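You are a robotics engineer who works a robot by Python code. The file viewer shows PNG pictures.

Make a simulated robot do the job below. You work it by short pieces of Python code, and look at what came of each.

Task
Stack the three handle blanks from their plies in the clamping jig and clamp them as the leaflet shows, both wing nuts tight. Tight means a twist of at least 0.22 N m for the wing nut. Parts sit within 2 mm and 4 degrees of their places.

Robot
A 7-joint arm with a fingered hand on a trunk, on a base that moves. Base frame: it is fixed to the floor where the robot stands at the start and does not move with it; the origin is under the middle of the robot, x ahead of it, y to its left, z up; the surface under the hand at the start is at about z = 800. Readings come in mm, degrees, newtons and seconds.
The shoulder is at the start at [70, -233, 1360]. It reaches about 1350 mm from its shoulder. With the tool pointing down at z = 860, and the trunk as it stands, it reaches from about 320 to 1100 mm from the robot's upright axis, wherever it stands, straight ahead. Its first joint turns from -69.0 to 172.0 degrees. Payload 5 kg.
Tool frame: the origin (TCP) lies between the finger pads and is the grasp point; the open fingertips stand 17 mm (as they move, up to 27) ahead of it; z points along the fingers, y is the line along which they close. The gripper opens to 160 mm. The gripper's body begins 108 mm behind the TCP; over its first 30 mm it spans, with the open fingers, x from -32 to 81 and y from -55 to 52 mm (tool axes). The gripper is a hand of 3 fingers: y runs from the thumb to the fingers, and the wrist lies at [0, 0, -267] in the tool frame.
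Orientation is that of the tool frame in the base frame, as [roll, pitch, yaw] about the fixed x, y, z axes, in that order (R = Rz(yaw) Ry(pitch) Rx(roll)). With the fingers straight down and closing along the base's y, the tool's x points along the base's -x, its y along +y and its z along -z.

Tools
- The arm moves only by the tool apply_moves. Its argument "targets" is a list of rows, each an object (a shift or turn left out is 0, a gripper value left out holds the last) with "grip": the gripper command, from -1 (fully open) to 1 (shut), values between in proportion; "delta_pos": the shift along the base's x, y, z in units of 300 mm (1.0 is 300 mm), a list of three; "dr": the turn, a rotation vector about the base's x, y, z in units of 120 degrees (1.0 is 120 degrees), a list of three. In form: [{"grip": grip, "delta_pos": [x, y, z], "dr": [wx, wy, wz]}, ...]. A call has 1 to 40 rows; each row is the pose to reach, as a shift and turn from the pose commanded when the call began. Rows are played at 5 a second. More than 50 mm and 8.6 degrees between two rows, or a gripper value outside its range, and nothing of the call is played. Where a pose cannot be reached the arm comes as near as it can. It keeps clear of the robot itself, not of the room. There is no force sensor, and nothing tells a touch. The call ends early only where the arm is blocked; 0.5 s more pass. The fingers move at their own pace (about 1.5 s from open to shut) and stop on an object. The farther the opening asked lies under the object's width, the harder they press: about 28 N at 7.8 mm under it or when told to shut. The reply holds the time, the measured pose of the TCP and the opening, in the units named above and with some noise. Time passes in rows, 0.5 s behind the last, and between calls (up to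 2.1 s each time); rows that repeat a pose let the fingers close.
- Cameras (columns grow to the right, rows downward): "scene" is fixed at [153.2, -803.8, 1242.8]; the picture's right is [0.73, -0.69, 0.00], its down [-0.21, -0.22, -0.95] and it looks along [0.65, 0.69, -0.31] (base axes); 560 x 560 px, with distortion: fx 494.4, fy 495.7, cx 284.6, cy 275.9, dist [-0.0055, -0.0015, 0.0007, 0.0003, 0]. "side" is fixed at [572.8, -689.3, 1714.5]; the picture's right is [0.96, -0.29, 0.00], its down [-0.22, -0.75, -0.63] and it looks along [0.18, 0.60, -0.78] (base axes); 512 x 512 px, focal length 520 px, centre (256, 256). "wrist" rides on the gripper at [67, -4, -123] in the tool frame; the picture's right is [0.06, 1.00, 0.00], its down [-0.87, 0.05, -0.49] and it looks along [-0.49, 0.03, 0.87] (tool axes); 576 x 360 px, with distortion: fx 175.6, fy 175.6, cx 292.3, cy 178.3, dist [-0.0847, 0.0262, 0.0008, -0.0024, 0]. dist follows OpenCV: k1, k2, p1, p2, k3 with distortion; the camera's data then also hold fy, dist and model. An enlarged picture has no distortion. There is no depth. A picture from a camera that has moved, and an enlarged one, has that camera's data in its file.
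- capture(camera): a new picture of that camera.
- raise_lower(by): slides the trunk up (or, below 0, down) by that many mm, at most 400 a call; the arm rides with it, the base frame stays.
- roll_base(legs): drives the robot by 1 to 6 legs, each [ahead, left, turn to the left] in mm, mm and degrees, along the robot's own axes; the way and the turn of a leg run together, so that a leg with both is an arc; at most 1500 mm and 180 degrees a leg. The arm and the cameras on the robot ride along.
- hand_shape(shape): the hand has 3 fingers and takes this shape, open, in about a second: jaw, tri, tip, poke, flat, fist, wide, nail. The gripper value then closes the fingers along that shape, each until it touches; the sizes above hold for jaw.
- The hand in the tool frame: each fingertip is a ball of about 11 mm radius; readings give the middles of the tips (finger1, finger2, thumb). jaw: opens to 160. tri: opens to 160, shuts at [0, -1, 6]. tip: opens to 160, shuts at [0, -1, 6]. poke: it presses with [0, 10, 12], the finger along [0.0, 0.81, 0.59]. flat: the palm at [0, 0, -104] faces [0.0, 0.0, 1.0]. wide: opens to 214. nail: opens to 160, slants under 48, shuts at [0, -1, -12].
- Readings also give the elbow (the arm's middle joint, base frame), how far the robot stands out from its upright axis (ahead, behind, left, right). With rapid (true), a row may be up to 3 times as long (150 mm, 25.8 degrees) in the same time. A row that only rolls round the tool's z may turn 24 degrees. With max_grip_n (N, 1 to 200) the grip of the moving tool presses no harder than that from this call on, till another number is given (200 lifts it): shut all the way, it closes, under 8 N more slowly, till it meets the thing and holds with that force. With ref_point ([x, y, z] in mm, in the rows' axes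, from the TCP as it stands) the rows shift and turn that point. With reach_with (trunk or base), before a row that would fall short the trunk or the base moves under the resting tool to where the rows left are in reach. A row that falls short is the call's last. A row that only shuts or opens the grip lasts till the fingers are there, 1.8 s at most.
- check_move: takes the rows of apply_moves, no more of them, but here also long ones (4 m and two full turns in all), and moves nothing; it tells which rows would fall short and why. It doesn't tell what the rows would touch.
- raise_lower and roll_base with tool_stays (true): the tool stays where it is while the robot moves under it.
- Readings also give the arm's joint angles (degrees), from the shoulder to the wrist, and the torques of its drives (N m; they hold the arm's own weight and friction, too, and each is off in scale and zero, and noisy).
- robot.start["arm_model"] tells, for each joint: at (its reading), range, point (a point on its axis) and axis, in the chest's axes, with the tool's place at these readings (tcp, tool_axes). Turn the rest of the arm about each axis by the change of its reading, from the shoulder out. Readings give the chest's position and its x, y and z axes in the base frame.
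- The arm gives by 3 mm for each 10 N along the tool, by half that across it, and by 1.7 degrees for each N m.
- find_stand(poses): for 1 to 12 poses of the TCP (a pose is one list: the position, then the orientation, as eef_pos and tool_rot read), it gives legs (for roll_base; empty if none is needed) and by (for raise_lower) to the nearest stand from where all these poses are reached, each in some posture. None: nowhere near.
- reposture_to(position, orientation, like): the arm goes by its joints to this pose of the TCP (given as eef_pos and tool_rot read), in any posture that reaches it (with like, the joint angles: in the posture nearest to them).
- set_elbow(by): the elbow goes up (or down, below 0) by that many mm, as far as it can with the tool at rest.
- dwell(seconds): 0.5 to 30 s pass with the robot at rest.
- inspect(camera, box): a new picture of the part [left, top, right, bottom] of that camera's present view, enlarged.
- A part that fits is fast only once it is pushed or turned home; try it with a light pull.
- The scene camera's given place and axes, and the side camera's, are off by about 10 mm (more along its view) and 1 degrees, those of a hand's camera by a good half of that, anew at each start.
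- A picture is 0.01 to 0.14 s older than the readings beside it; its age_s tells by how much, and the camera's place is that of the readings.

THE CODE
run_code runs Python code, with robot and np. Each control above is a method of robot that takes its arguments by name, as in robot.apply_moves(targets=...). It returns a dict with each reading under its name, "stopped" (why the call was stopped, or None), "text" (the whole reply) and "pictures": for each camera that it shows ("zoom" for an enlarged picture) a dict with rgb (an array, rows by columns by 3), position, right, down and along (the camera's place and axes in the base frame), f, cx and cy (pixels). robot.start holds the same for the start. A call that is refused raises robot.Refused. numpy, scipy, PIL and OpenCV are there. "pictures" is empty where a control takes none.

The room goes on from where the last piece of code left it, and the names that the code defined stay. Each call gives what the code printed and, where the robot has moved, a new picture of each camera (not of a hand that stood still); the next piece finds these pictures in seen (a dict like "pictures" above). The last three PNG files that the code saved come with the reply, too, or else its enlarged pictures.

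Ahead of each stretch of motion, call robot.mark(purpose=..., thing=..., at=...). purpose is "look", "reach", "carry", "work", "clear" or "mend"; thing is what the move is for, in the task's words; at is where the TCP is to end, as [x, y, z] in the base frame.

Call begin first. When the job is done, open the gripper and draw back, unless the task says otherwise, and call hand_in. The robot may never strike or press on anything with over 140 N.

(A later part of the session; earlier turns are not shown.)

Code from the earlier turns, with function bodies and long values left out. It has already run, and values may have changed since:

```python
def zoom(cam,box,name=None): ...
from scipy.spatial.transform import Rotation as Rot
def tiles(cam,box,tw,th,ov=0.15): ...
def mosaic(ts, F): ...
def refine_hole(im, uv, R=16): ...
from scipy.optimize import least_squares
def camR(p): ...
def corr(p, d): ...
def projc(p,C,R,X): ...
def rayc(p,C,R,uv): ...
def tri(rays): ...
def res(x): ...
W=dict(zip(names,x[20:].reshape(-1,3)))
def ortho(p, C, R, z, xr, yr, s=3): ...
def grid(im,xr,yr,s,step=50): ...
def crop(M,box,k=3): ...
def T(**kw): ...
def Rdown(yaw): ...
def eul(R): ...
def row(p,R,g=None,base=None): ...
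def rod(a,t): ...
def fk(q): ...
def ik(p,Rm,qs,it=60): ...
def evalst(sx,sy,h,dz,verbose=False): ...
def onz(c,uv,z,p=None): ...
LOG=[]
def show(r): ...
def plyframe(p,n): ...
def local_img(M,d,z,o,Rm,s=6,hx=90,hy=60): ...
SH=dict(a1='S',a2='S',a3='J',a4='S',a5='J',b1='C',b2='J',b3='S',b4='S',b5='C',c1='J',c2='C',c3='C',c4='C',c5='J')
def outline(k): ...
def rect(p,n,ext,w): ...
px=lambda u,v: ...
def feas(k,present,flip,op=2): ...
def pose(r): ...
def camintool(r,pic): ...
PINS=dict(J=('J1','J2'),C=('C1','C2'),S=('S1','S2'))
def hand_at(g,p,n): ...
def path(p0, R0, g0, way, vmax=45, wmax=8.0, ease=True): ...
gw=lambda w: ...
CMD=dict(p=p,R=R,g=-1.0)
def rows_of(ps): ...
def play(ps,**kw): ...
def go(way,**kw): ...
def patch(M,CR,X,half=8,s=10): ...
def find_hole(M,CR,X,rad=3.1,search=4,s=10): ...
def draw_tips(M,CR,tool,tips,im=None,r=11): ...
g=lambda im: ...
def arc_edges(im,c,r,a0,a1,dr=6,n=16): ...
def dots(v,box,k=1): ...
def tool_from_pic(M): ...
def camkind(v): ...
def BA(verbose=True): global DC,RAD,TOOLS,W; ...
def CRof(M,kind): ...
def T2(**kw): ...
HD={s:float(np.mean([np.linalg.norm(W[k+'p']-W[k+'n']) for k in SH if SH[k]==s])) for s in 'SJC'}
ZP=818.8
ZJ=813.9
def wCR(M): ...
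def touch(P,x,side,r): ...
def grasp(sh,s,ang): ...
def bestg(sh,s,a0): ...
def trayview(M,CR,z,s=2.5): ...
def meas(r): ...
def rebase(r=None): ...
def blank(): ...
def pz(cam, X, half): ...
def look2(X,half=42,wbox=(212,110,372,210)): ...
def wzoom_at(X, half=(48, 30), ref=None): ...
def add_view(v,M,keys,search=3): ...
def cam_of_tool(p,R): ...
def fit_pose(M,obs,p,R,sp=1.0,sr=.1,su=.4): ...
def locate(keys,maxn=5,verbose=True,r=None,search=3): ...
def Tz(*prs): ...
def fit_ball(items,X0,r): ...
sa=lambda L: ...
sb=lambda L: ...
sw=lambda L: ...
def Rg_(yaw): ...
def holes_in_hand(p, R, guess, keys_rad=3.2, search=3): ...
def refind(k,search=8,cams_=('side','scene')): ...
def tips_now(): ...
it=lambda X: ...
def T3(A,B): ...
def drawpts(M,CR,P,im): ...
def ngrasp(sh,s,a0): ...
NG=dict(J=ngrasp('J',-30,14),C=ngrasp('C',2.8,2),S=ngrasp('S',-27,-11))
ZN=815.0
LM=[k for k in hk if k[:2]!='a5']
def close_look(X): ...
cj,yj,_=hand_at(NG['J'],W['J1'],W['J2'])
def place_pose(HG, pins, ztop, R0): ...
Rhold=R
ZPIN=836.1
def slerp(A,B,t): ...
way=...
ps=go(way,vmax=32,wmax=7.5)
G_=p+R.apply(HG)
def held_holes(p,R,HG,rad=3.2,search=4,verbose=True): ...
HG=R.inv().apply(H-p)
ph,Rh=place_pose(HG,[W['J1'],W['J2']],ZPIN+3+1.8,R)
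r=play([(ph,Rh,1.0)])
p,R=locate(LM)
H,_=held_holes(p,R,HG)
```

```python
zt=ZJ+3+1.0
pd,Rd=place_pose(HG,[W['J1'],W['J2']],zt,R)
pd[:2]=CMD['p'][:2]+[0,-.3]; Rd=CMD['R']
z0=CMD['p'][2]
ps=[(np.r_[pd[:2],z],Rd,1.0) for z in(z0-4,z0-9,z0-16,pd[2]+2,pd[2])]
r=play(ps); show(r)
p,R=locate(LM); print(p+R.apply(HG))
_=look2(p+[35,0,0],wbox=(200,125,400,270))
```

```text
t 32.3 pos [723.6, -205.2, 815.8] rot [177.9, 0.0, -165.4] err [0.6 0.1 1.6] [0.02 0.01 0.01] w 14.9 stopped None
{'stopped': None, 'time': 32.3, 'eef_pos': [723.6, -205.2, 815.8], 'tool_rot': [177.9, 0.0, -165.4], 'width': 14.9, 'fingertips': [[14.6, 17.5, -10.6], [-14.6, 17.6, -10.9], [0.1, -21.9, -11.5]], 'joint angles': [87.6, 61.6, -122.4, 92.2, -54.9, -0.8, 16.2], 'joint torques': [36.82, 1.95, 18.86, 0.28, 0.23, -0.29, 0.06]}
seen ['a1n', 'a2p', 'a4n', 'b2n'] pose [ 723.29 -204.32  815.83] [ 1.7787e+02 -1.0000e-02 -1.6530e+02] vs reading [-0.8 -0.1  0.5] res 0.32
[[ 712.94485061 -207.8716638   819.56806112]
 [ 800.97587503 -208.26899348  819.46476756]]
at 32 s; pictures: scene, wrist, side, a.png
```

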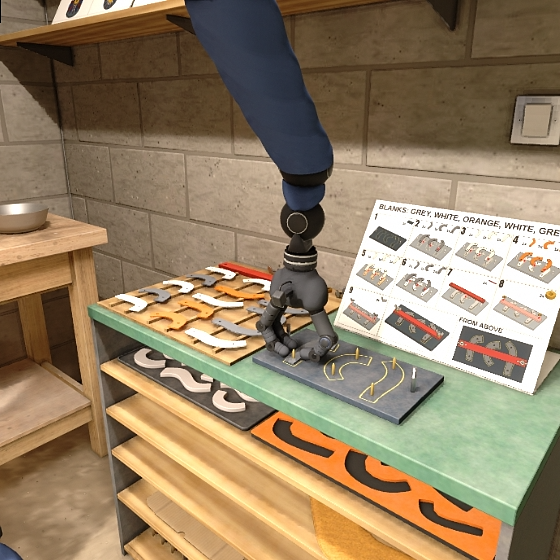

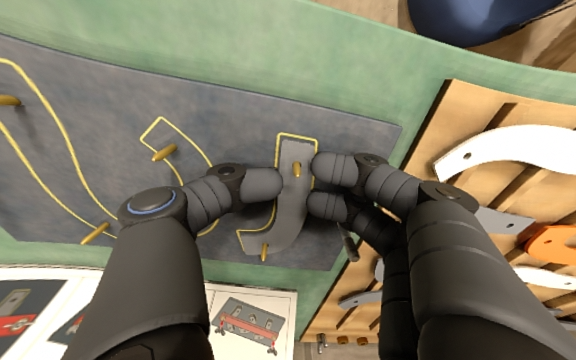

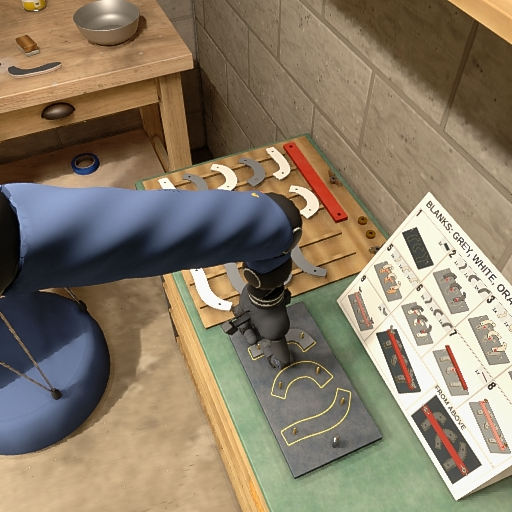

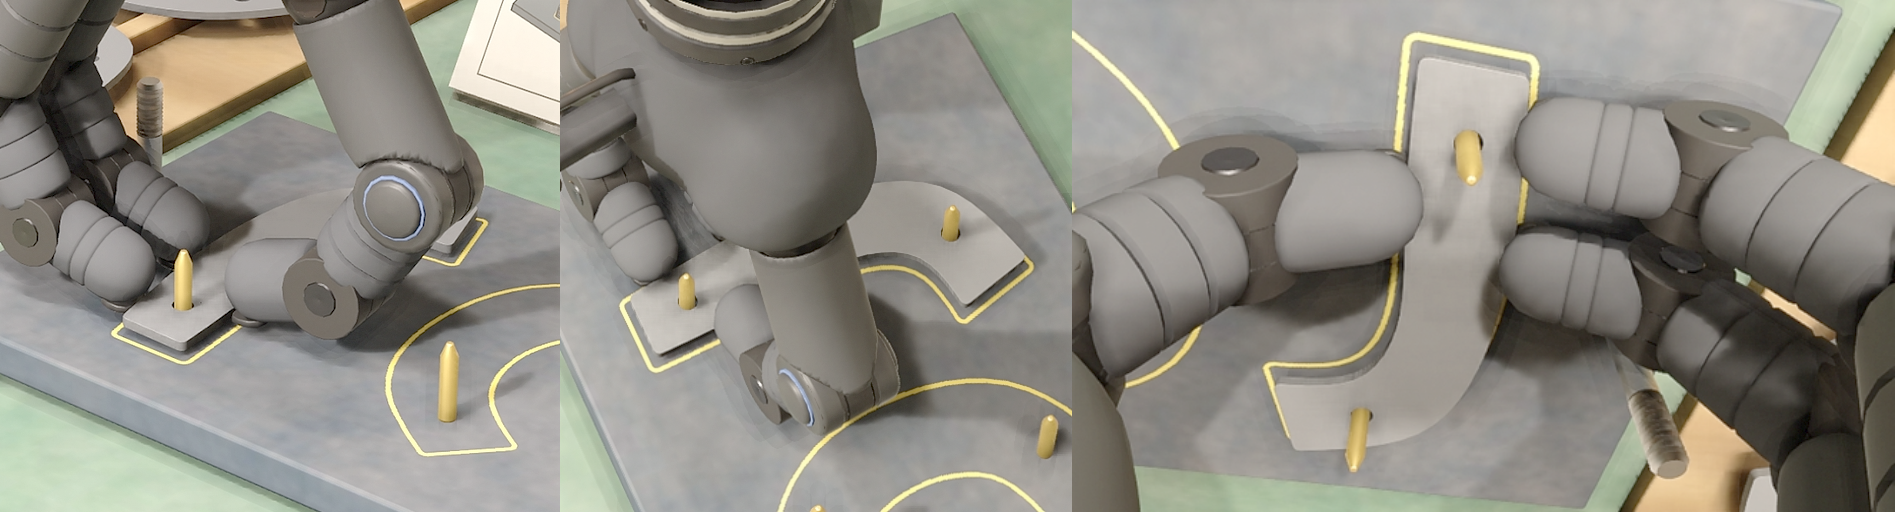

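```python
COL=dict(a1='white',a2='grey',a3='grey',a4='grey',a5='grey',b1='orange',b2='orange',b3='white',b4='orange',b5='white',c1='white',c2='grey',c3='white',c4='grey',c5='white')
left=[k for k in SH if k!='a5']; LAYER=dict(J=1,C=0,S=0)
def lms(ex=None): return [k+e for k in left for e in 'pn' if k!=ex]
def fl(v): return [round(float(x),1) for x in v]
OPEN=25
def pick_pose(k,g_=None):
    c,yaw,_=hand_at(g_ or NG[SH[k]],W[k+'p'],W[k+'n']); return np.r_[c,ZN],Rg_(yaw)
def release(thing,up=30):
    robot.mark(purpose='clear',thing=thing,at=fl(CMD['p']+[0,0,up]))
    return [(CMD['p'].copy(),CMD['R'],gw(27))]
def to_next(k,first,zc=884,hov=12,g_=None,opn=OPEN):
    pg,Rg=pick_pose(k,g_); p0,R0=CMD['p'].copy(),CMD['R']
    r=play(first+[(p0+[0,0,7],R0,gw(27)),(p0+[0,0,24],R0,gw(27))]) if False else None
    d=(pg-p0)[:2]; u=d/np.linalg.norm(d)
    way=[(np.r_[p0[:2],max(p0[2]+22,846)],R0,gw(27)),(np.r_[p0[:2]+u*12,zc-10],slerp(R0,Rg,.02),gw(27)),(np.r_[p0[:2]+d*.5,zc+4],slerp(R0,Rg,.52),gw(27)),
         (np.r_[pg[:2]-u*6,850],Rg,gw(opn)),(pg+[0,0,hov],Rg,gw(opn))]
    ps=path(p0,R0,gw(27),way,vmax=42,wmax=8.2)
    robot.mark(purpose='reach',thing=COL[k]+' ply',at=fl(pg))
    r=play(ps); p,R=locate(lms()); print('hover off',(p-CMD['p']).round(1)); CMD.update(p=p,R=R); return r
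play(release('grey ply'))
r=to_next('a2',None); show(r)
_=look2(W['J1']+[44,0,-15])
```

```text
t 33.5 pos [724.1, -204.7, 816.1] rot [177.9, 0.1, -165.3] err [1.1 0.6 1.9] [ 0.04 -0.09  0.11] w 25.9 stopped None
t 37.3 pos [708.9, 1.1, 829.4] rot [178.4, 0.1, 92.9] err [-1.3  3.2  2.4] [-0.12  0.39  0.17] w 25.5 stopped None
seen ['b2n', 'a2p', 'b1n', 'a1p', 'b3n'] pose [707.64   1.76 828.59] [1.7828e+02 7.0000e-02 9.2870e+01] vs reading [-0.9  1.1 -0.4] res 0.56
hover off [-2.6  3.8  1.6]
{'stopped': None, 'time': 37.3, 'eef_pos': [708.9, 1.1, 829.4], 'tool_rot': [178.4, 0.1, 92.9], 'width': 25.5, 'fingertips': [[15.2, 23.2, -10.3], [-15.0, 22.5, -10.1], [-0.4, -24.8, -13.0]], 'joint angles': [81.8, 52.1, -112.2, 105.4, -62.3, -13.9, 139.0], 'joint torques': [39.06, 3.63, 17.51, 1.06, -0.3, -0.43, 0.02]}
at 37 s; pictures: scene, wrist, side, a.png
```

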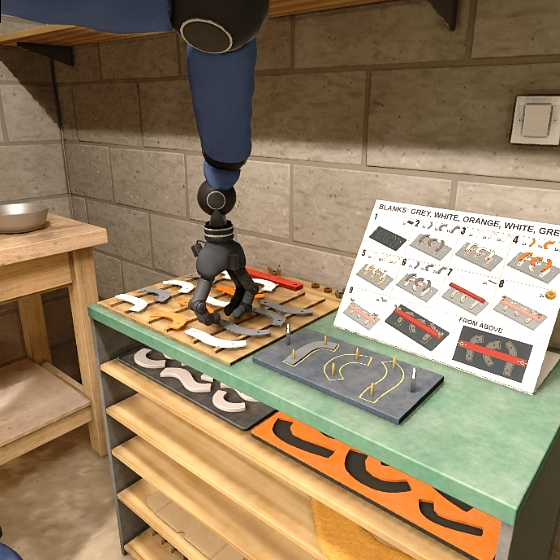

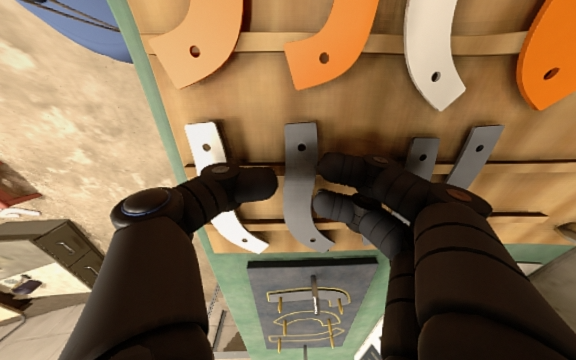

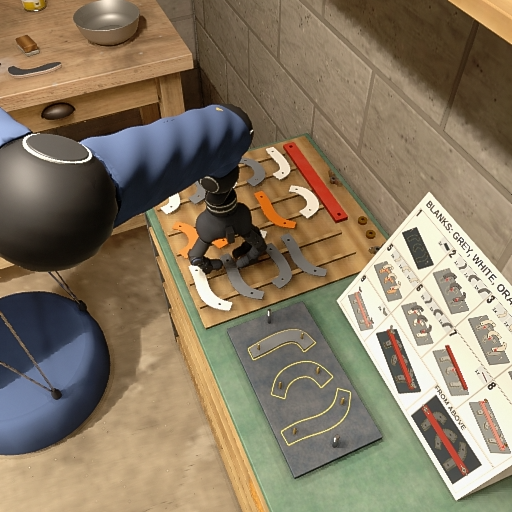

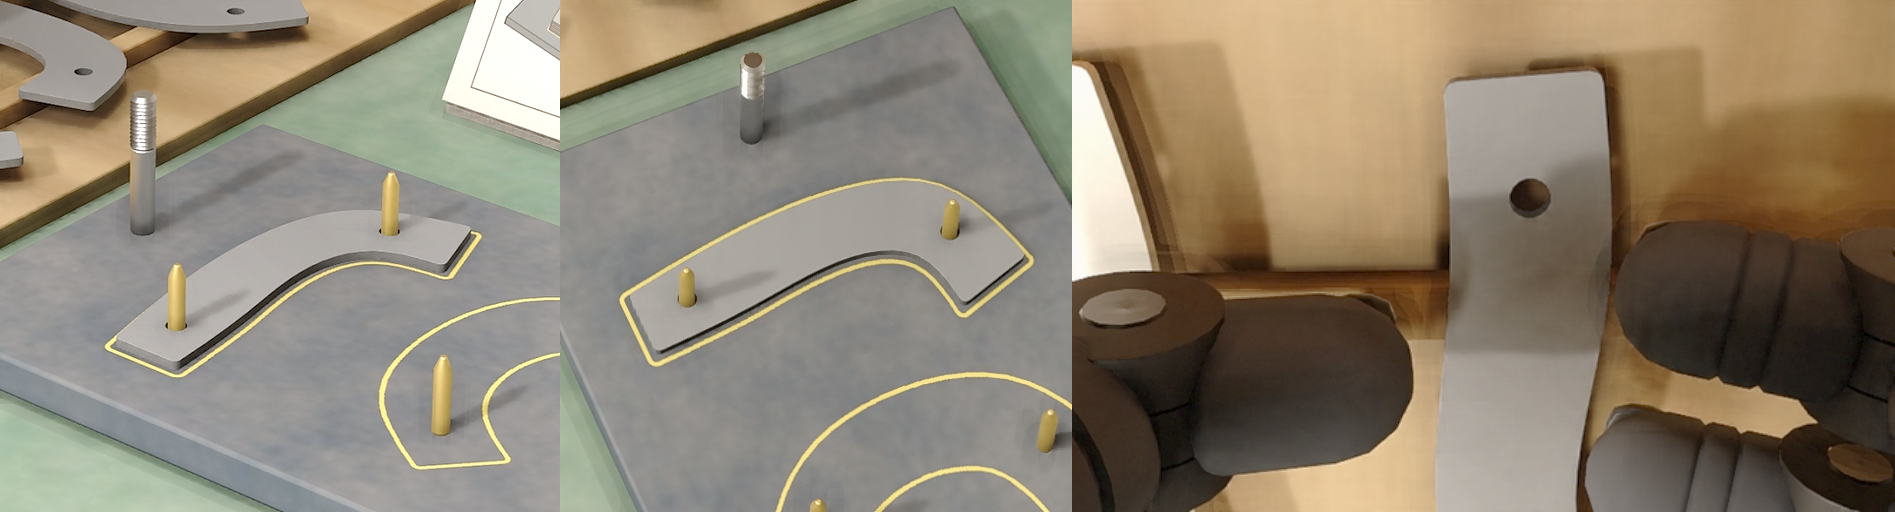

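```python
ZN=814.6
TILT=Rot.from_euler('x',-1.8,degrees=True)
ST={}
def grab(k,g_=None,opn=OPEN,dz=0):
    pg,Rg=pick_pose(k,g_); pg=pg+[0,0,dz]; z0=CMD['p'][2]
    robot.mark(purpose='reach',thing=COL[k]+' ply',at=fl(pg))
    r=play([(np.r_[pg[:2],z0-3],Rg,gw(opn)),(pg+[0,0,3],Rg,gw(opn)),(pg,Rg,gw(opn)),(pg,Rg,1.0)],max_grip_n=5)
    print('tips',r['fingertips'])
    p,R=locate(lms(k))
    HG=R.inv().apply(np.array([W[k+'p'],W[k+'n']])-p)
    H,n=held_holes(p,R,HG); H[:,2]=ZP
    ST.update(k=k,HG=R.inv().apply(H-p),R=R,p=p); print('in hand',ST['HG'].round(1).tolist(),n)
    return r
r=grab('a2'); a,b,w=close_look(ST['p']+[0,0,5])
```

```text
t 39.1 pos [713.1, -3.4, 814.2] rot [178.4, 0.1, 92.9] err [ 2.9 -1.3 -0.4] [-0.11  0.19  0.17] w 16.9 stopped None
tips [[15.1, 18.3, -11.6], [-14.7, 19.8, -11.6], [-0.1, -21.9, -14.7]]
seen ['b2n', 'b1n', 'a1p', 'b3n', 'a3p'] pose [711.19  -3.07 814.6 ] [1.7825e+02 7.0000e-02 9.2920e+01] vs reading [-1.2  1.2  0.4] res 0.53
   {'wrist': [-1.2, -0.2]}   {'wrist': [-0.5, -0.2], 'side': [-0.4, 0.1], 'scene': [-0.3, 0.3]} dz [0.  0.1]
in hand [[24.4, -1.6, -4.3], [-76.5, 20.7, -3.5]] [1, 3]
at 39 s; pictures: scene, wrist, side, a.png
```

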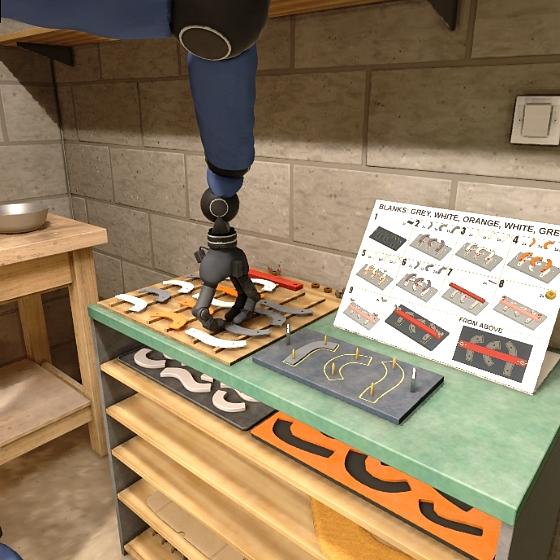

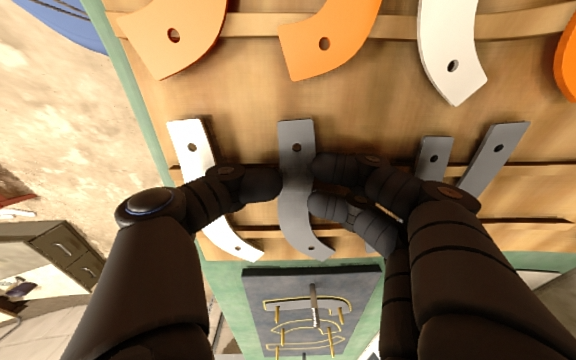

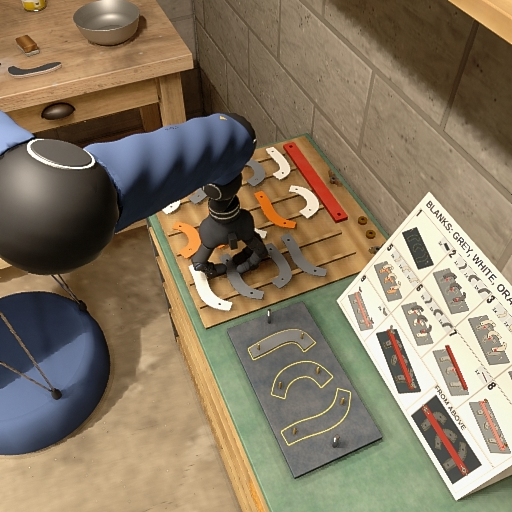

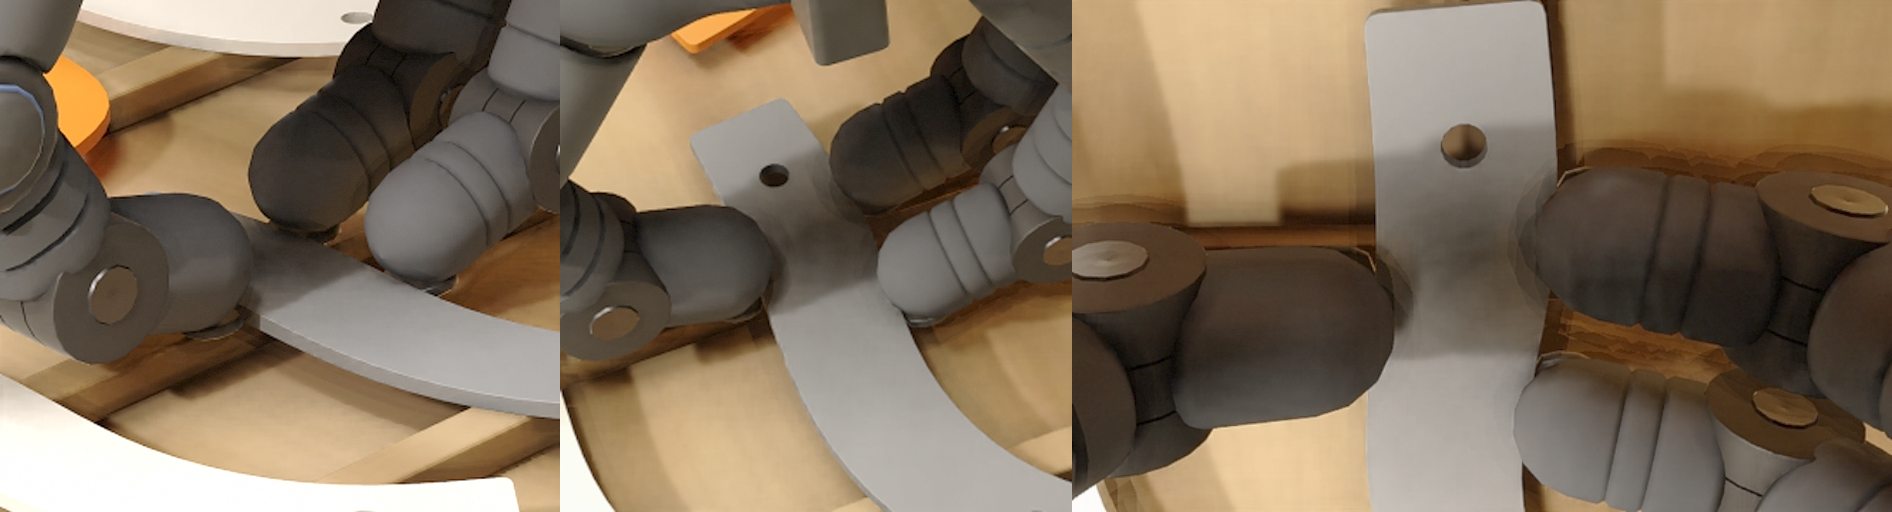

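```python
def estimate(HG,keys,rad=3.2,search=4,sg=.7,verbose=True):
    # joint fit: hand pose + holes in the hand, from hand camera (holes, landmarks) and the two fixed cameras
    ref=robot.capture(camera='wrist')['pictures']['wrist']
    p,R=tool_from_pic(ref); p2,R2=pose(LOG[-1]); p=(p+p2)/2; R=Rot.from_rotvec(.5*(R2*R.inv()).as_rotvec())*R
    CR=cam_of_tool(p,R); lm=[]; U=dict(f=900,cx=0,cy=0); nz=lambda M,uv:(uv-[M['cx'],M['cy']])/M['f']*900
    for k in sorted(keys,key=lambda k:np.linalg.norm(W[k]-CR[0]))[:8]:
        M=wzoom_at(W[k],ref=ref)
        if M is None: continue
        h=find_hole(M,CR,W[k],rad=3.2,search=3)
        if h and h['e']<.1 and h['sc']>.08 and abs(h['r']-3.2)<.25: lm.append((W[k],nz(M,h['uv'])))
        if len(lm)>=4: break
    rays=holes_in_hand(p,R,p+R.apply(HG),keys_rad=rad,search=search)
    wr=[(i,(r_['wrist'][1]@CR[1])) for i,r_ in enumerate(rays) if 'wrist' in r_]
    fx=[(i,r_[c][0],r_[c][1]) for i,r_ in enumerate(rays) for c in('side','scene') if c in r_]
    L=np.linalg.norm(HG[0]-HG[-1])
    def un(x):
        pp=p+x[:3];RR=Rot.from_rotvec(x[3:6])*R; hg=HG+x[6:].reshape(-1,3); return pp,RR,hg,pp+RR.apply(hg)
    def f(x):
        pp,RR,hg,H=un(x); C,Rc=cam_of_tool(pp,RR); o=[x[:3]/.8,x[3:6]/np.radians(.05),(x[6:].reshape(-1,3)/[1.5,1.5,sg]).ravel(),[(np.linalg.norm(hg[0]-hg[-1])-L)/.2]]
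        for X,uv in lm: o.append((projc(U,C,Rc,X)[0]-uv)/.7)
        for i,d in wr: o.append(np.cross(Rc@d,H[i]-C)/.1)
        for i,C2,d in fx: o.append(np.cross(d,H[i]-C2)/.15)
        return np.concatenate(o)
    s=least_squares(f,np.zeros(6+HG.size),x_scale=[1,1,1,.01,.01,.01]+[1]*HG.size,loss='soft_l1'); pp,RR,hg,H=un(s.x)
    if verbose: print('est: landmarks',len(lm),'holes',[list(r_) for r_ in rays],'slip',(hg-HG).round(1).tolist(),'vs reading',(pp-p).round(1),'worst',np.abs(s.fun).max().round(1))
    return pp,RR,hg,H,dict(nw=len(wr),nf=len(fx),nl=len(lm),worst=np.abs(s.fun).max())
def pins(sh): return [W[PINS[sh][0]],W[PINS[sh][1]]]
def carry(check=True,gap=6):
    k=ST['k']; sh=SH[k]; HG=ST['HG']; p0,R0=CMD['p'].copy(),CMD['R']
    ph,Rh=place_pose(HG,pins(sh),ZPIN+3+gap,ST['R'])
    robot.mark(purpose='carry',thing=COL[k]+' ply',at=fl(np.r_[ph[:2],ZJ+1+3*LAYER[sh]]))
    lift=[(p0+[0,0,8*i],R0,1.0) for i in(1,2,3)]
    if check:
        r=play(lift); lift=[]
        p,R,hg,H,q=estimate(HG,lms(k))
        if q['nw']==0 or np.abs(hg-HG).max()>2.5 or r['width']<11: print('NOT HELD WELL'); return False
    p1=p0+[0,0,24]; d=(ph-p1)[:2]; u=d/np.linalg.norm(d)
    way=[(np.r_[p1[:2]+u*10,866],slerp(R0,Rh,.02),1.0),(np.r_[p1[:2]+d*.5,890],slerp(R0,Rh,.52),1.0),(np.r_[ph[:2]-u*4,874],Rh,1.0),(np.r_[ph[:2],856],Rh,1.0),(ph,Rh,1.0)]
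    r=play(lift+path(p1,R0,1.0,way,vmax=36,wmax=7.8))
    if k in left: left.remove(k)
    p,R,hg,H,q=estimate(HG,lms()); ST.update(HG=hg,p=p,R=R,H=H,q=q); CMD.update(p=p,R=R)
    print('holes - pins',(H-pins(sh)).round(1).tolist(),'w',r['width'])
    return q['nw']>=1 and (q['nf']>=1 or q['nl']>=2) and np.abs(hg-HG).max()<3 and r['width']>11
ok=carry(); print(ok)
_=look2(ST['p']+[25,0,0],wbox=(200,110,400,270))
```

```text
t 40.1 pos [712.1, -3.3, 838.8] rot [178.2, 0.0, 92.9] err [ 1.9 -1.2  0.2] [ 0.   -0.    0.17] w 17.1 stopped None
est: landmarks 4 holes [[], ['wrist', 'side', 'scene']] slip [[0.0, -0.0, -0.0], [0.0, -0.1, 0.2]] vs reading [-1.4  0.3  0.1] worst 1.7
t 43.6 pos [751.9, -379.1, 839.5] rot [178.5, -0.2, -177.7] err [ 2.3  0.2 -1.4] [-0.27  0.25 -0.17] w 16.9 stopped None
est: landmarks 1 holes [['wrist', 'side', 'scene'], ['wrist', 'side', 'scene']] slip [[0.1, -0.0, -0.1], [0.2, 0.3, 0.5]] vs reading [-1.1 -1.9 -0.2] worst 2.4
holes - pins [[1.0, -1.9, 8.0], [1.0, -1.8, 6.8]] w 16.9
True
at 44 s; pictures: scene, wrist, side, a.png
```

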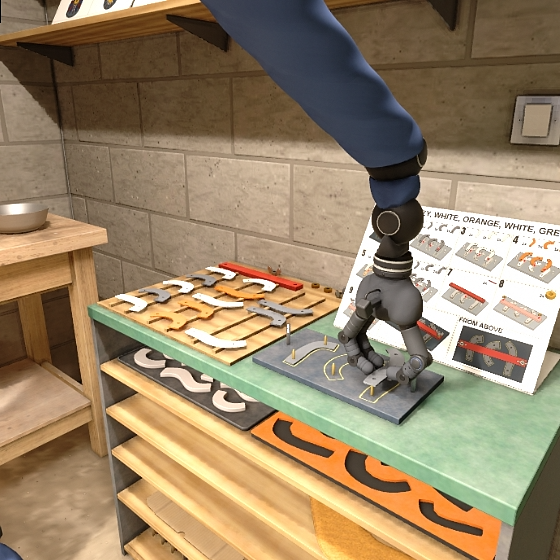

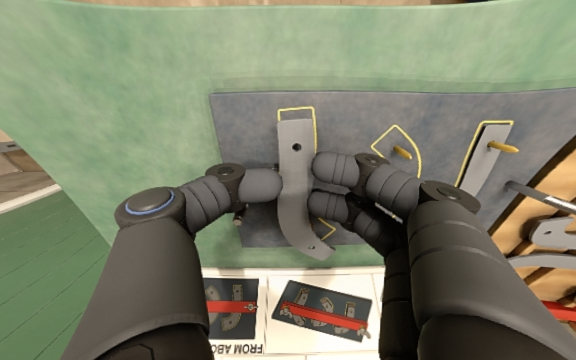

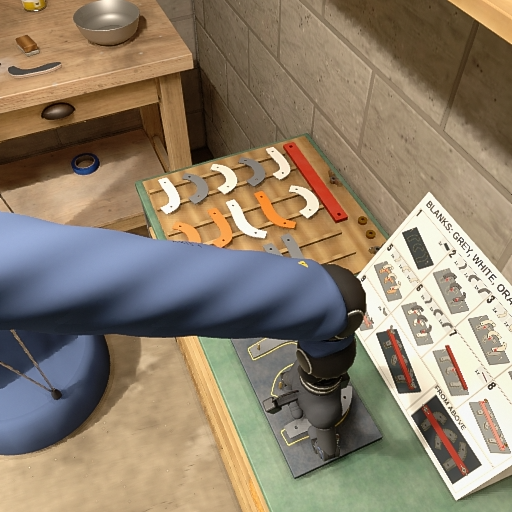

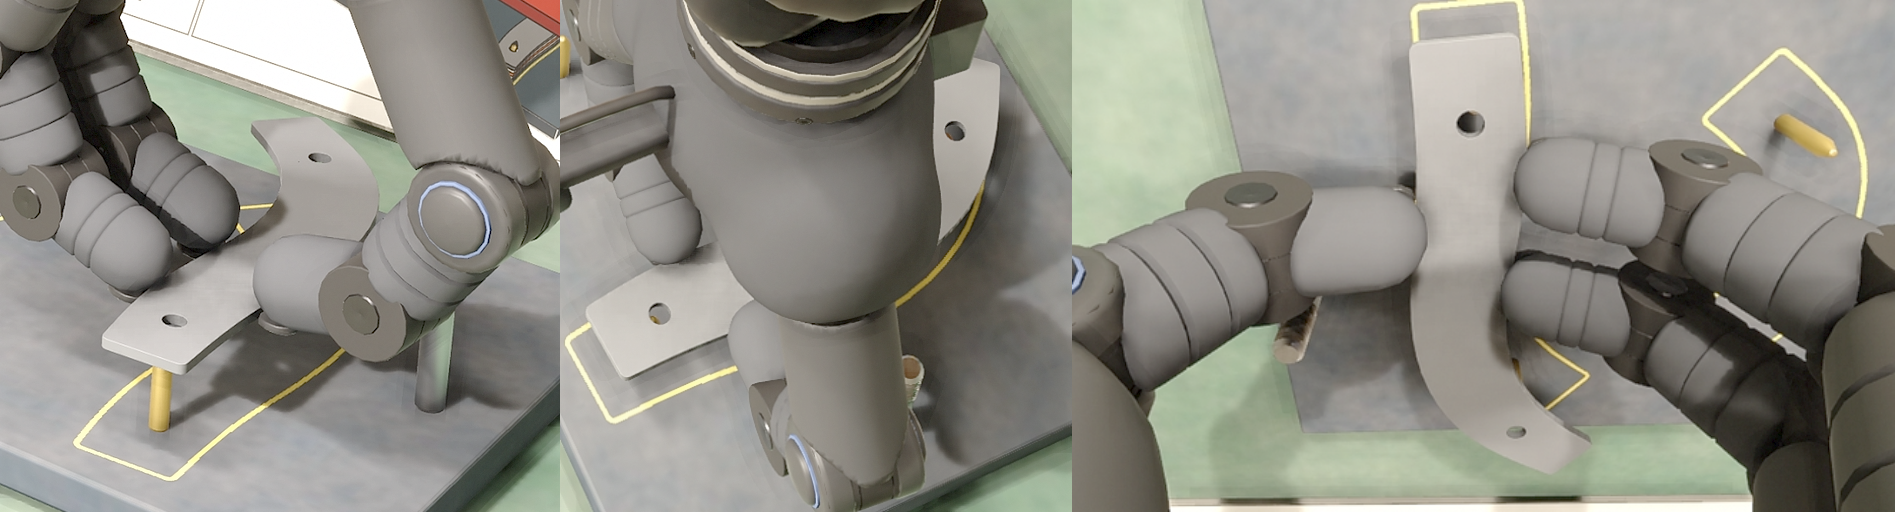

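```python
def insert():
    k=ST['k']; sh=SH[k]; HG=ST['HG']
    zt=ZJ+3*(LAYER[sh]+1)+(1.0 if LAYER[sh]==0 else 0.3)
    pd,Rd=place_pose(HG,pins(sh),zt,ST['R']); z0=CMD['p'][2]
    zs=[z0-.7,z0-3,z0-7.5]; z=zs[-1]
    n=max(1,int(np.ceil((z-pd[2]-2)/7))); zs+=list(np.linspace(z,pd[2]+2,n+1)[1:])+[pd[2]]
    r=play([(np.r_[pd[:2],z],Rd,1.0) for z in zs])
    # the ply must still sit in the hand as before
    p,R=pose(r); ref=robot.capture(camera='wrist')['pictures']['wrist']; p2,R2=tool_from_pic(ref); p=(p+p2)/2
    print('z over aim',round(p[2]-pd[2],1),'w',r['width'],r['fingertips'])
    ST['zerr']=p[2]-pd[2]
    _=look2(np.mean(pins(sh),0)-[0,0,15],wbox=(200,110,400,270))
    return r
r=insert()
```

```text
t 45.3 pos [751.7, -378.5, 816.0] rot [178.1, 0.2, -177.7] err [2.  0.9 2. ] [ 0.38 -0.38  0.01] w 16.9 stopped None
z over aim 1.8 w 16.9 [[14.7, 18.3, -11.1], [-14.8, 19.2, -11.3], [-0.7, -22.2, -14.4]]
at 45 s; pictures: scene, wrist, side, a.png
```

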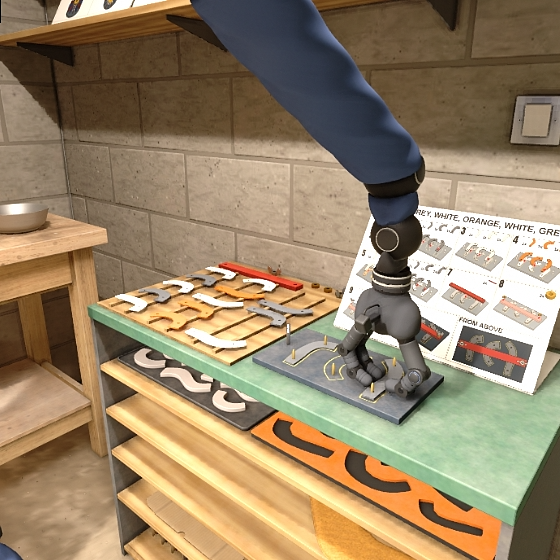

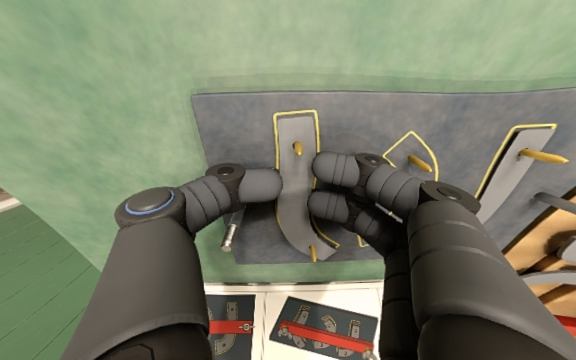

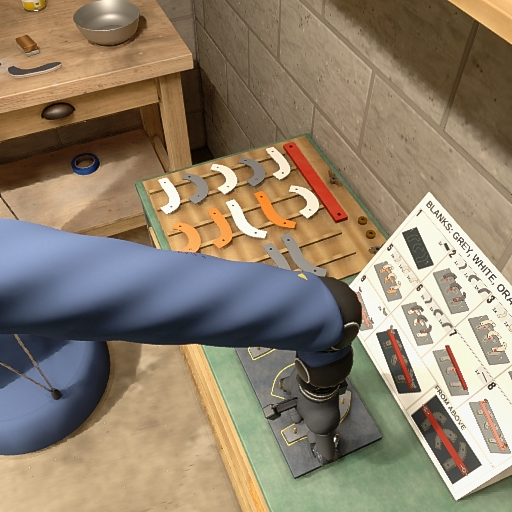

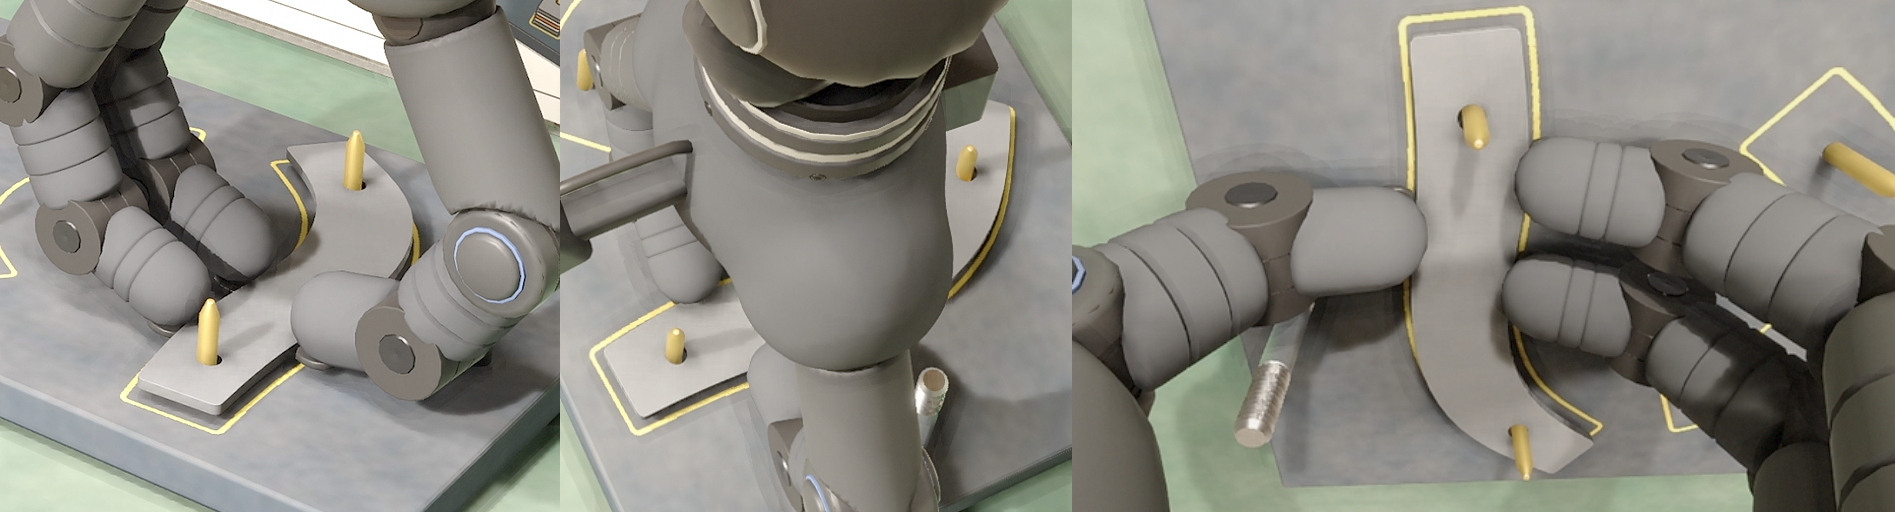

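```python
def reach_ok(k):
    pg,Rg=pick_pose(k); t=robot.check_move(targets=[row(CMD['p']+[0,0,70],CMD['R'],None,CMD),row(pg+[0,0,70],Rg,None,CMD),row(pg,Rg,None,CMD)])['text'].split('\n')[0]; return t
for k in('c4','c2','c1','c5','b1','a1'): print(k,reach_ok(k))
def done_release():
    k=ST['k']; LAYER[SH[k]]+=1
    play(release(COL[k]+' ply'))
done_release()
r=to_next('c4',None); print(r['joint angles'])
r=grab('c4'); a,b,w=close_look(ST['p']+[0,0,5])
```

```text
c4 every row is in reach
c2 every row is in reach
c1 every row is in reach
c5 every row is in reach
b1 every row is in reach
a1 every row is in reach
t 46.4 pos [751.9, -378.8, 816.0] rot [178.1, 0.2, -177.7] err [2.2 0.6 2. ] [ 0.38 -0.38  0.01] w 25.8 stopped None
t 50.6 pos [859.5, 291.4, 829.0] rot [178.1, -0.1, 97.7] err [1.3 0.  2.4] [ 0.11 -0.09 -0.11] w 24.9 stopped None
seen ['c4p', 'c5p', 'c3p', 'c4n', 'c2p'] pose [859.45 292.81 828.83] [1.7795e+02 1.0000e-02 9.7660e+01] vs reading [-0.5  1.6  0.4] res 0.48
hover off [1.3 1.4 2.2]
[79.4, 20.7, -105.0, 80.3, -68.7, -8.6, 142.5]
t 52.4 pos [859.2, 290.5, 815.0] rot [178.2, 0.2, 97.8] err [ 1.  -0.9  0.4] [-0.2  -0.03 -0.01] w 18.0 stopped None
tips [[15.0, 17.6, -12.1], [-15.0, 18.5, -10.5], [-0.1, -22.2, -13.1]]
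seen ['c5p', 'c3p', 'b4p', 'b5p', 'c2n'] pose [858.65 291.7  814.68] [1.7809e+02 1.6000e-01 9.7940e+01] vs reading [-0.1  1.3  0.2] res 0.63
   {'wrist': [-3.0, -2.1], 'side': [-2.8, -1.1]}   {'wrist': [1.4, -1.4], 'side': [1.6, -1.0], 'scene': [1.8, -0.5]} dz [0.7 0.3]
in hand [[39.6, -19.1, -4.9], [-37.3, -17.6, -4.6]] [2, 3]
at 52 s; pictures: scene, wrist, side, a.png
```

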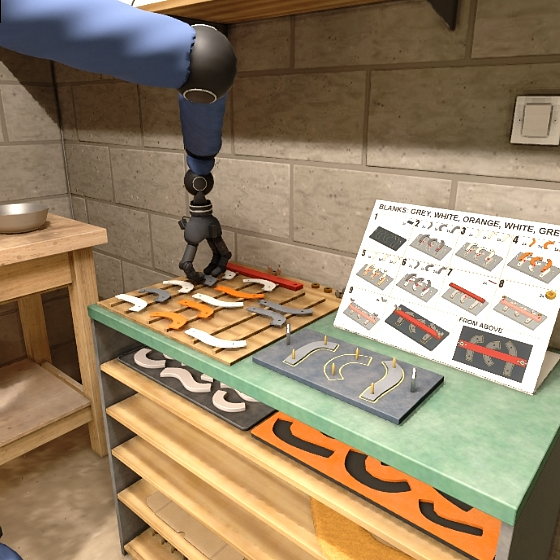

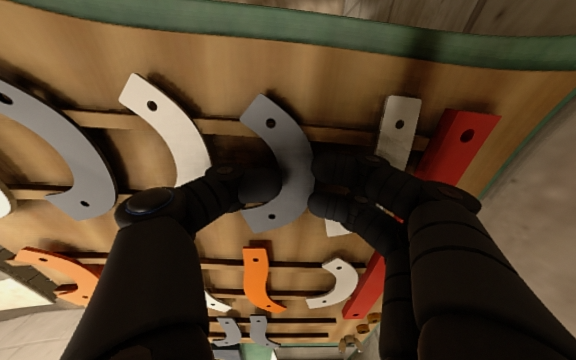

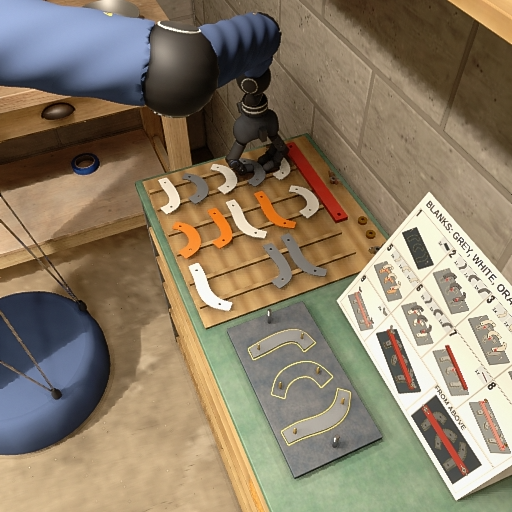

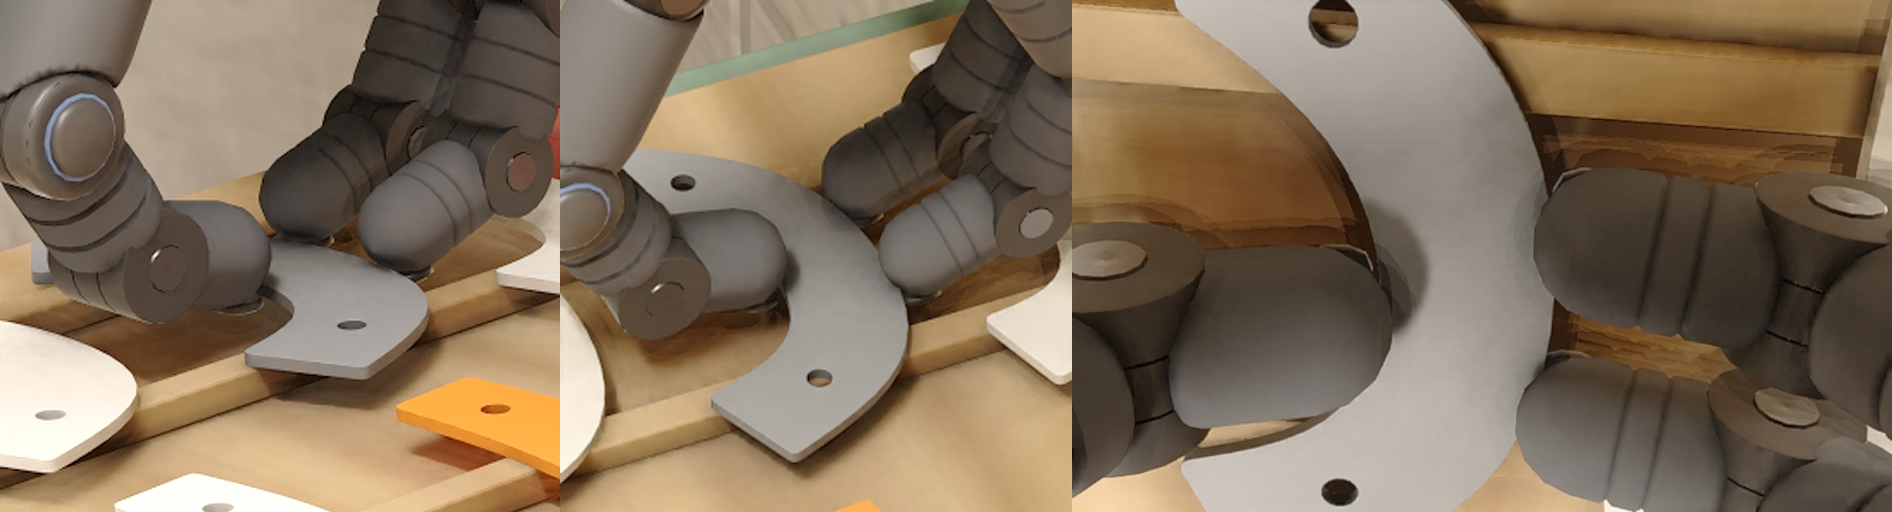

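```python
ST['HG'][:,2]-=.4
ok=carry(); print(ok)
if ok: r=insert()
else: _=look2(ST['p'],wbox=(200,110,400,270))
```

```text
t 53.5 pos [857.7, 288.9, 838.9] rot [178.1, 0.2, 97.8] err [-0.5 -2.5  0.3] [-0.18 -0.13 -0.  ] w 16.6 stopped None
est: landmarks 4 holes [['wrist', 'side'], ['wrist', 'side', 'scene']] slip [[0.0, -0.0, 1.0], [-0.0, -0.0, 0.7]] vs reading [0.3 1.4 0.4] worst 1.7
t 57.8 pos [767.4, -273.5, 841.1] rot [178.3, 0.3, -174.9] err [ 1.8 -1.4  0.5] [-0.19 -0.16  0.21] w 16.5 stopped None
est: landmarks 2 holes [['wrist', 'side', 'scene'], ['wrist']] slip [[-0.1, 1.0, 0.4], [-0.1, 0.9, -0.4]] vs reading [-0.5 -1.4 -0.4] worst 1.7
holes - pins [[1.2, -1.7, 8.9], [1.2, -1.6, 9.9]] w 16.5
True
t 59.4 pos [766.3, -272.5, 814.3] rot [178.4, 0.4, -174.9] err [0.7 0.6 1. ] [-0.11 -0.12  0.13] w 16.8 stopped None
z over aim 0.9 w 16.8 [[15.3, 18.2, -11.7], [-14.8, 19.4, -11.3], [0.0, -21.7, -13.7]]
at 59 s; pictures: scene, wrist, side, a.png
```

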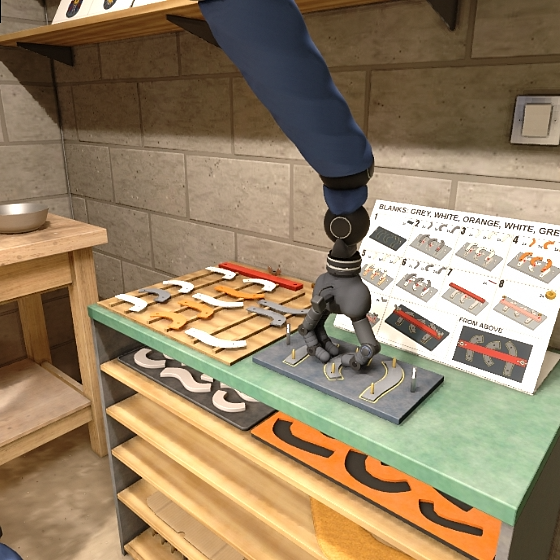

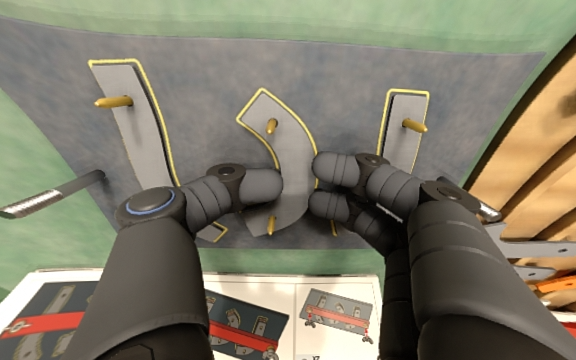

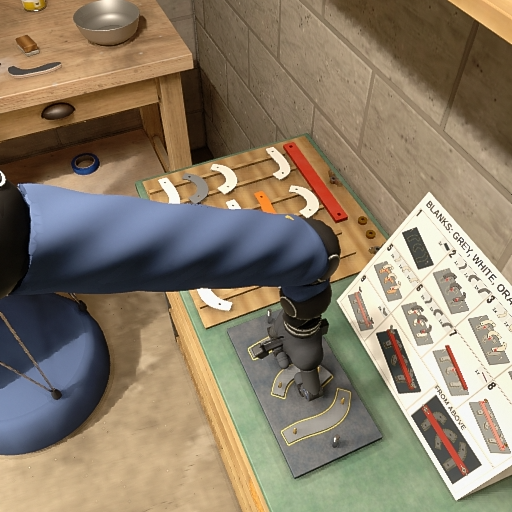

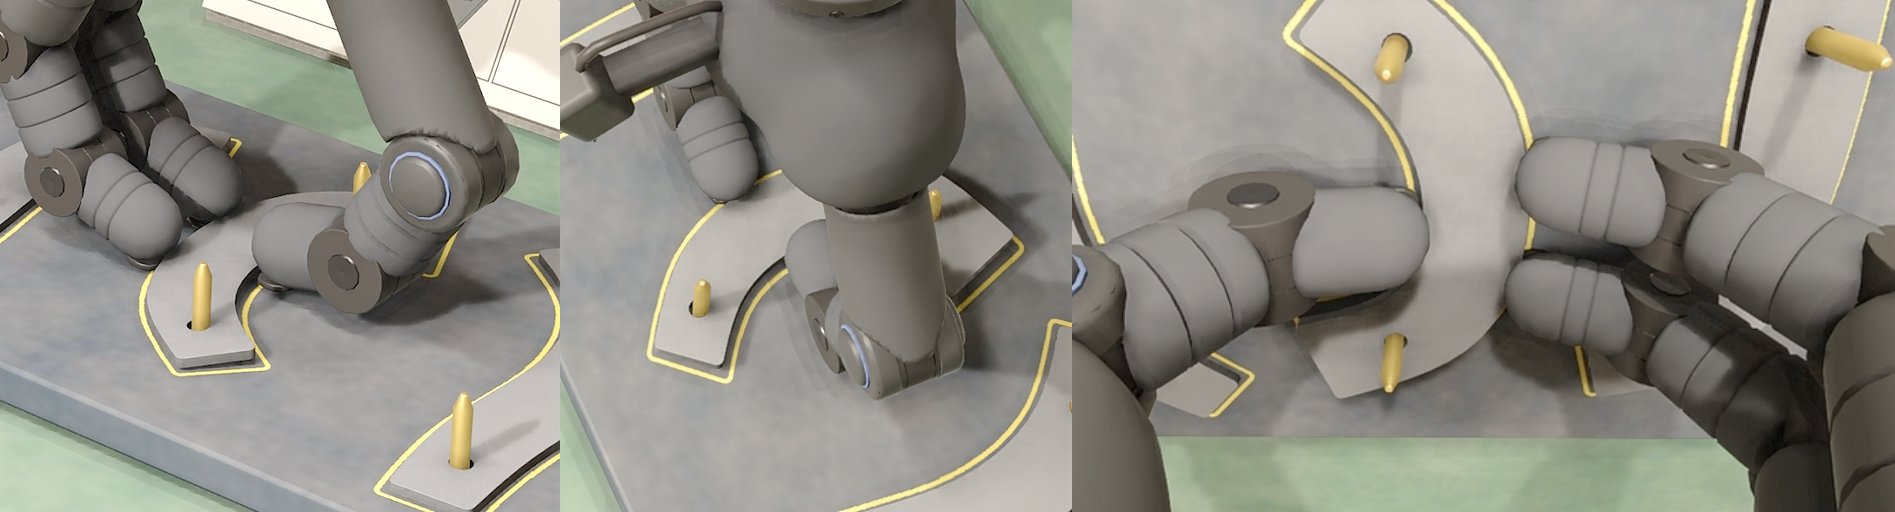

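```python
def grab(k,g_=None,opn=OPEN,dz=0,pre=None):
    pg,Rg=pick_pose(k,g_); pg=pg+[0,0,dz]; z0=CMD['p'][2]
    robot.mark(purpose='reach',thing=COL[k]+' ply',at=fl(pg))
    r=play(pre or [(np.r_[pg[:2],z0-3],Rg,gw(opn)),(pg+[0,0,3],Rg,gw(opn)),(pg,Rg,gw(opn)),(pg,Rg,1.0)],max_grip_n=5)
    print('tips',r['fingertips'])
    p,R=locate(lms(k))
    HG=R.inv().apply(np.array([W[k+'p'],W[k+'n']])-p)
    H,n=held_holes(p,R,HG,search=5); H[:,2]=np.clip(H[:,2],ZP,ZP+1)
    ST.update(k=k,HG=R.inv().apply(H-p),R=R,p=p); print('in hand',ST['HG'].round(1).tolist(),n)
    good=12.5<r['width']<19.5 and 813.3<p[2]<816.2 and min(n)>=1 and abs(np.linalg.norm(H[0]-H[1])-HD[SH[k]])<1
    return good
def cycle(k,check=False):
    done_release(); to_next(k,None)
    if not grab(k): print('CHECK GRASP'); close_look(ST['p']+[0,0,5]); return
    if carry(check=check): insert()
    else: print('CHECK HOVER'); look2(CMD['p'],wbox=(200,110,400,270))
cycle('a1')
```

```text
t 60.7 pos [765.2, -272.4, 813.3] rot [178.4, 0.4, -175.0] err [-0.4  0.7 -0. ] [-0.11 -0.12  0.03] w 26.7 stopped None
t 64.1 pos [634.6, -9.3, 824.4] rot [178.3, 0.2, 92.8] err [-4.4  0.1 -2.2] [-0.2   0.09  0.05] w 25.9 stopped None
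seen ['b1n', 'b2n', 'a1n', 'a3p'] pose [633.73  -7.71 823.52] [1.7834e+02 1.7000e-01 9.2770e+01] vs reading [-0.7  1.2 -0.3] res 0.52
hover off [-5.2  1.7 -3.1]
t 65.9 pos [644.9, -9.8, 817.2] rot [178.3, 0.2, 92.8] err [ 5.9 -0.4  2.6] [-0.2   0.09  0.05] w 13.7 stopped None
tips [[14.9, 18.4, -12.1], [-14.7, 9.6, -11.6], [0.3, -22.8, -12.9]]
seen ['b1n', 'b2n', 'a3p'] pose [641.97  -8.8  817.01] [1.7827e+02 1.2000e-01 9.2840e+01] vs reading [-2.1  1.   0.3] res 0.56
   {'side': [2.7, -0.0]}   {'wrist': [3.7, -0.0], 'side': [3.7, 0.3], 'scene': [3.6, 0.2]} dz [0.  0.1]
in hand [[23.0, 0.0, -1.8], [-78.0, 22.8, -1.0]] [1, 3]
CHECK GRASP
at 67 s; pictures: scene, wrist, side, a.png
```

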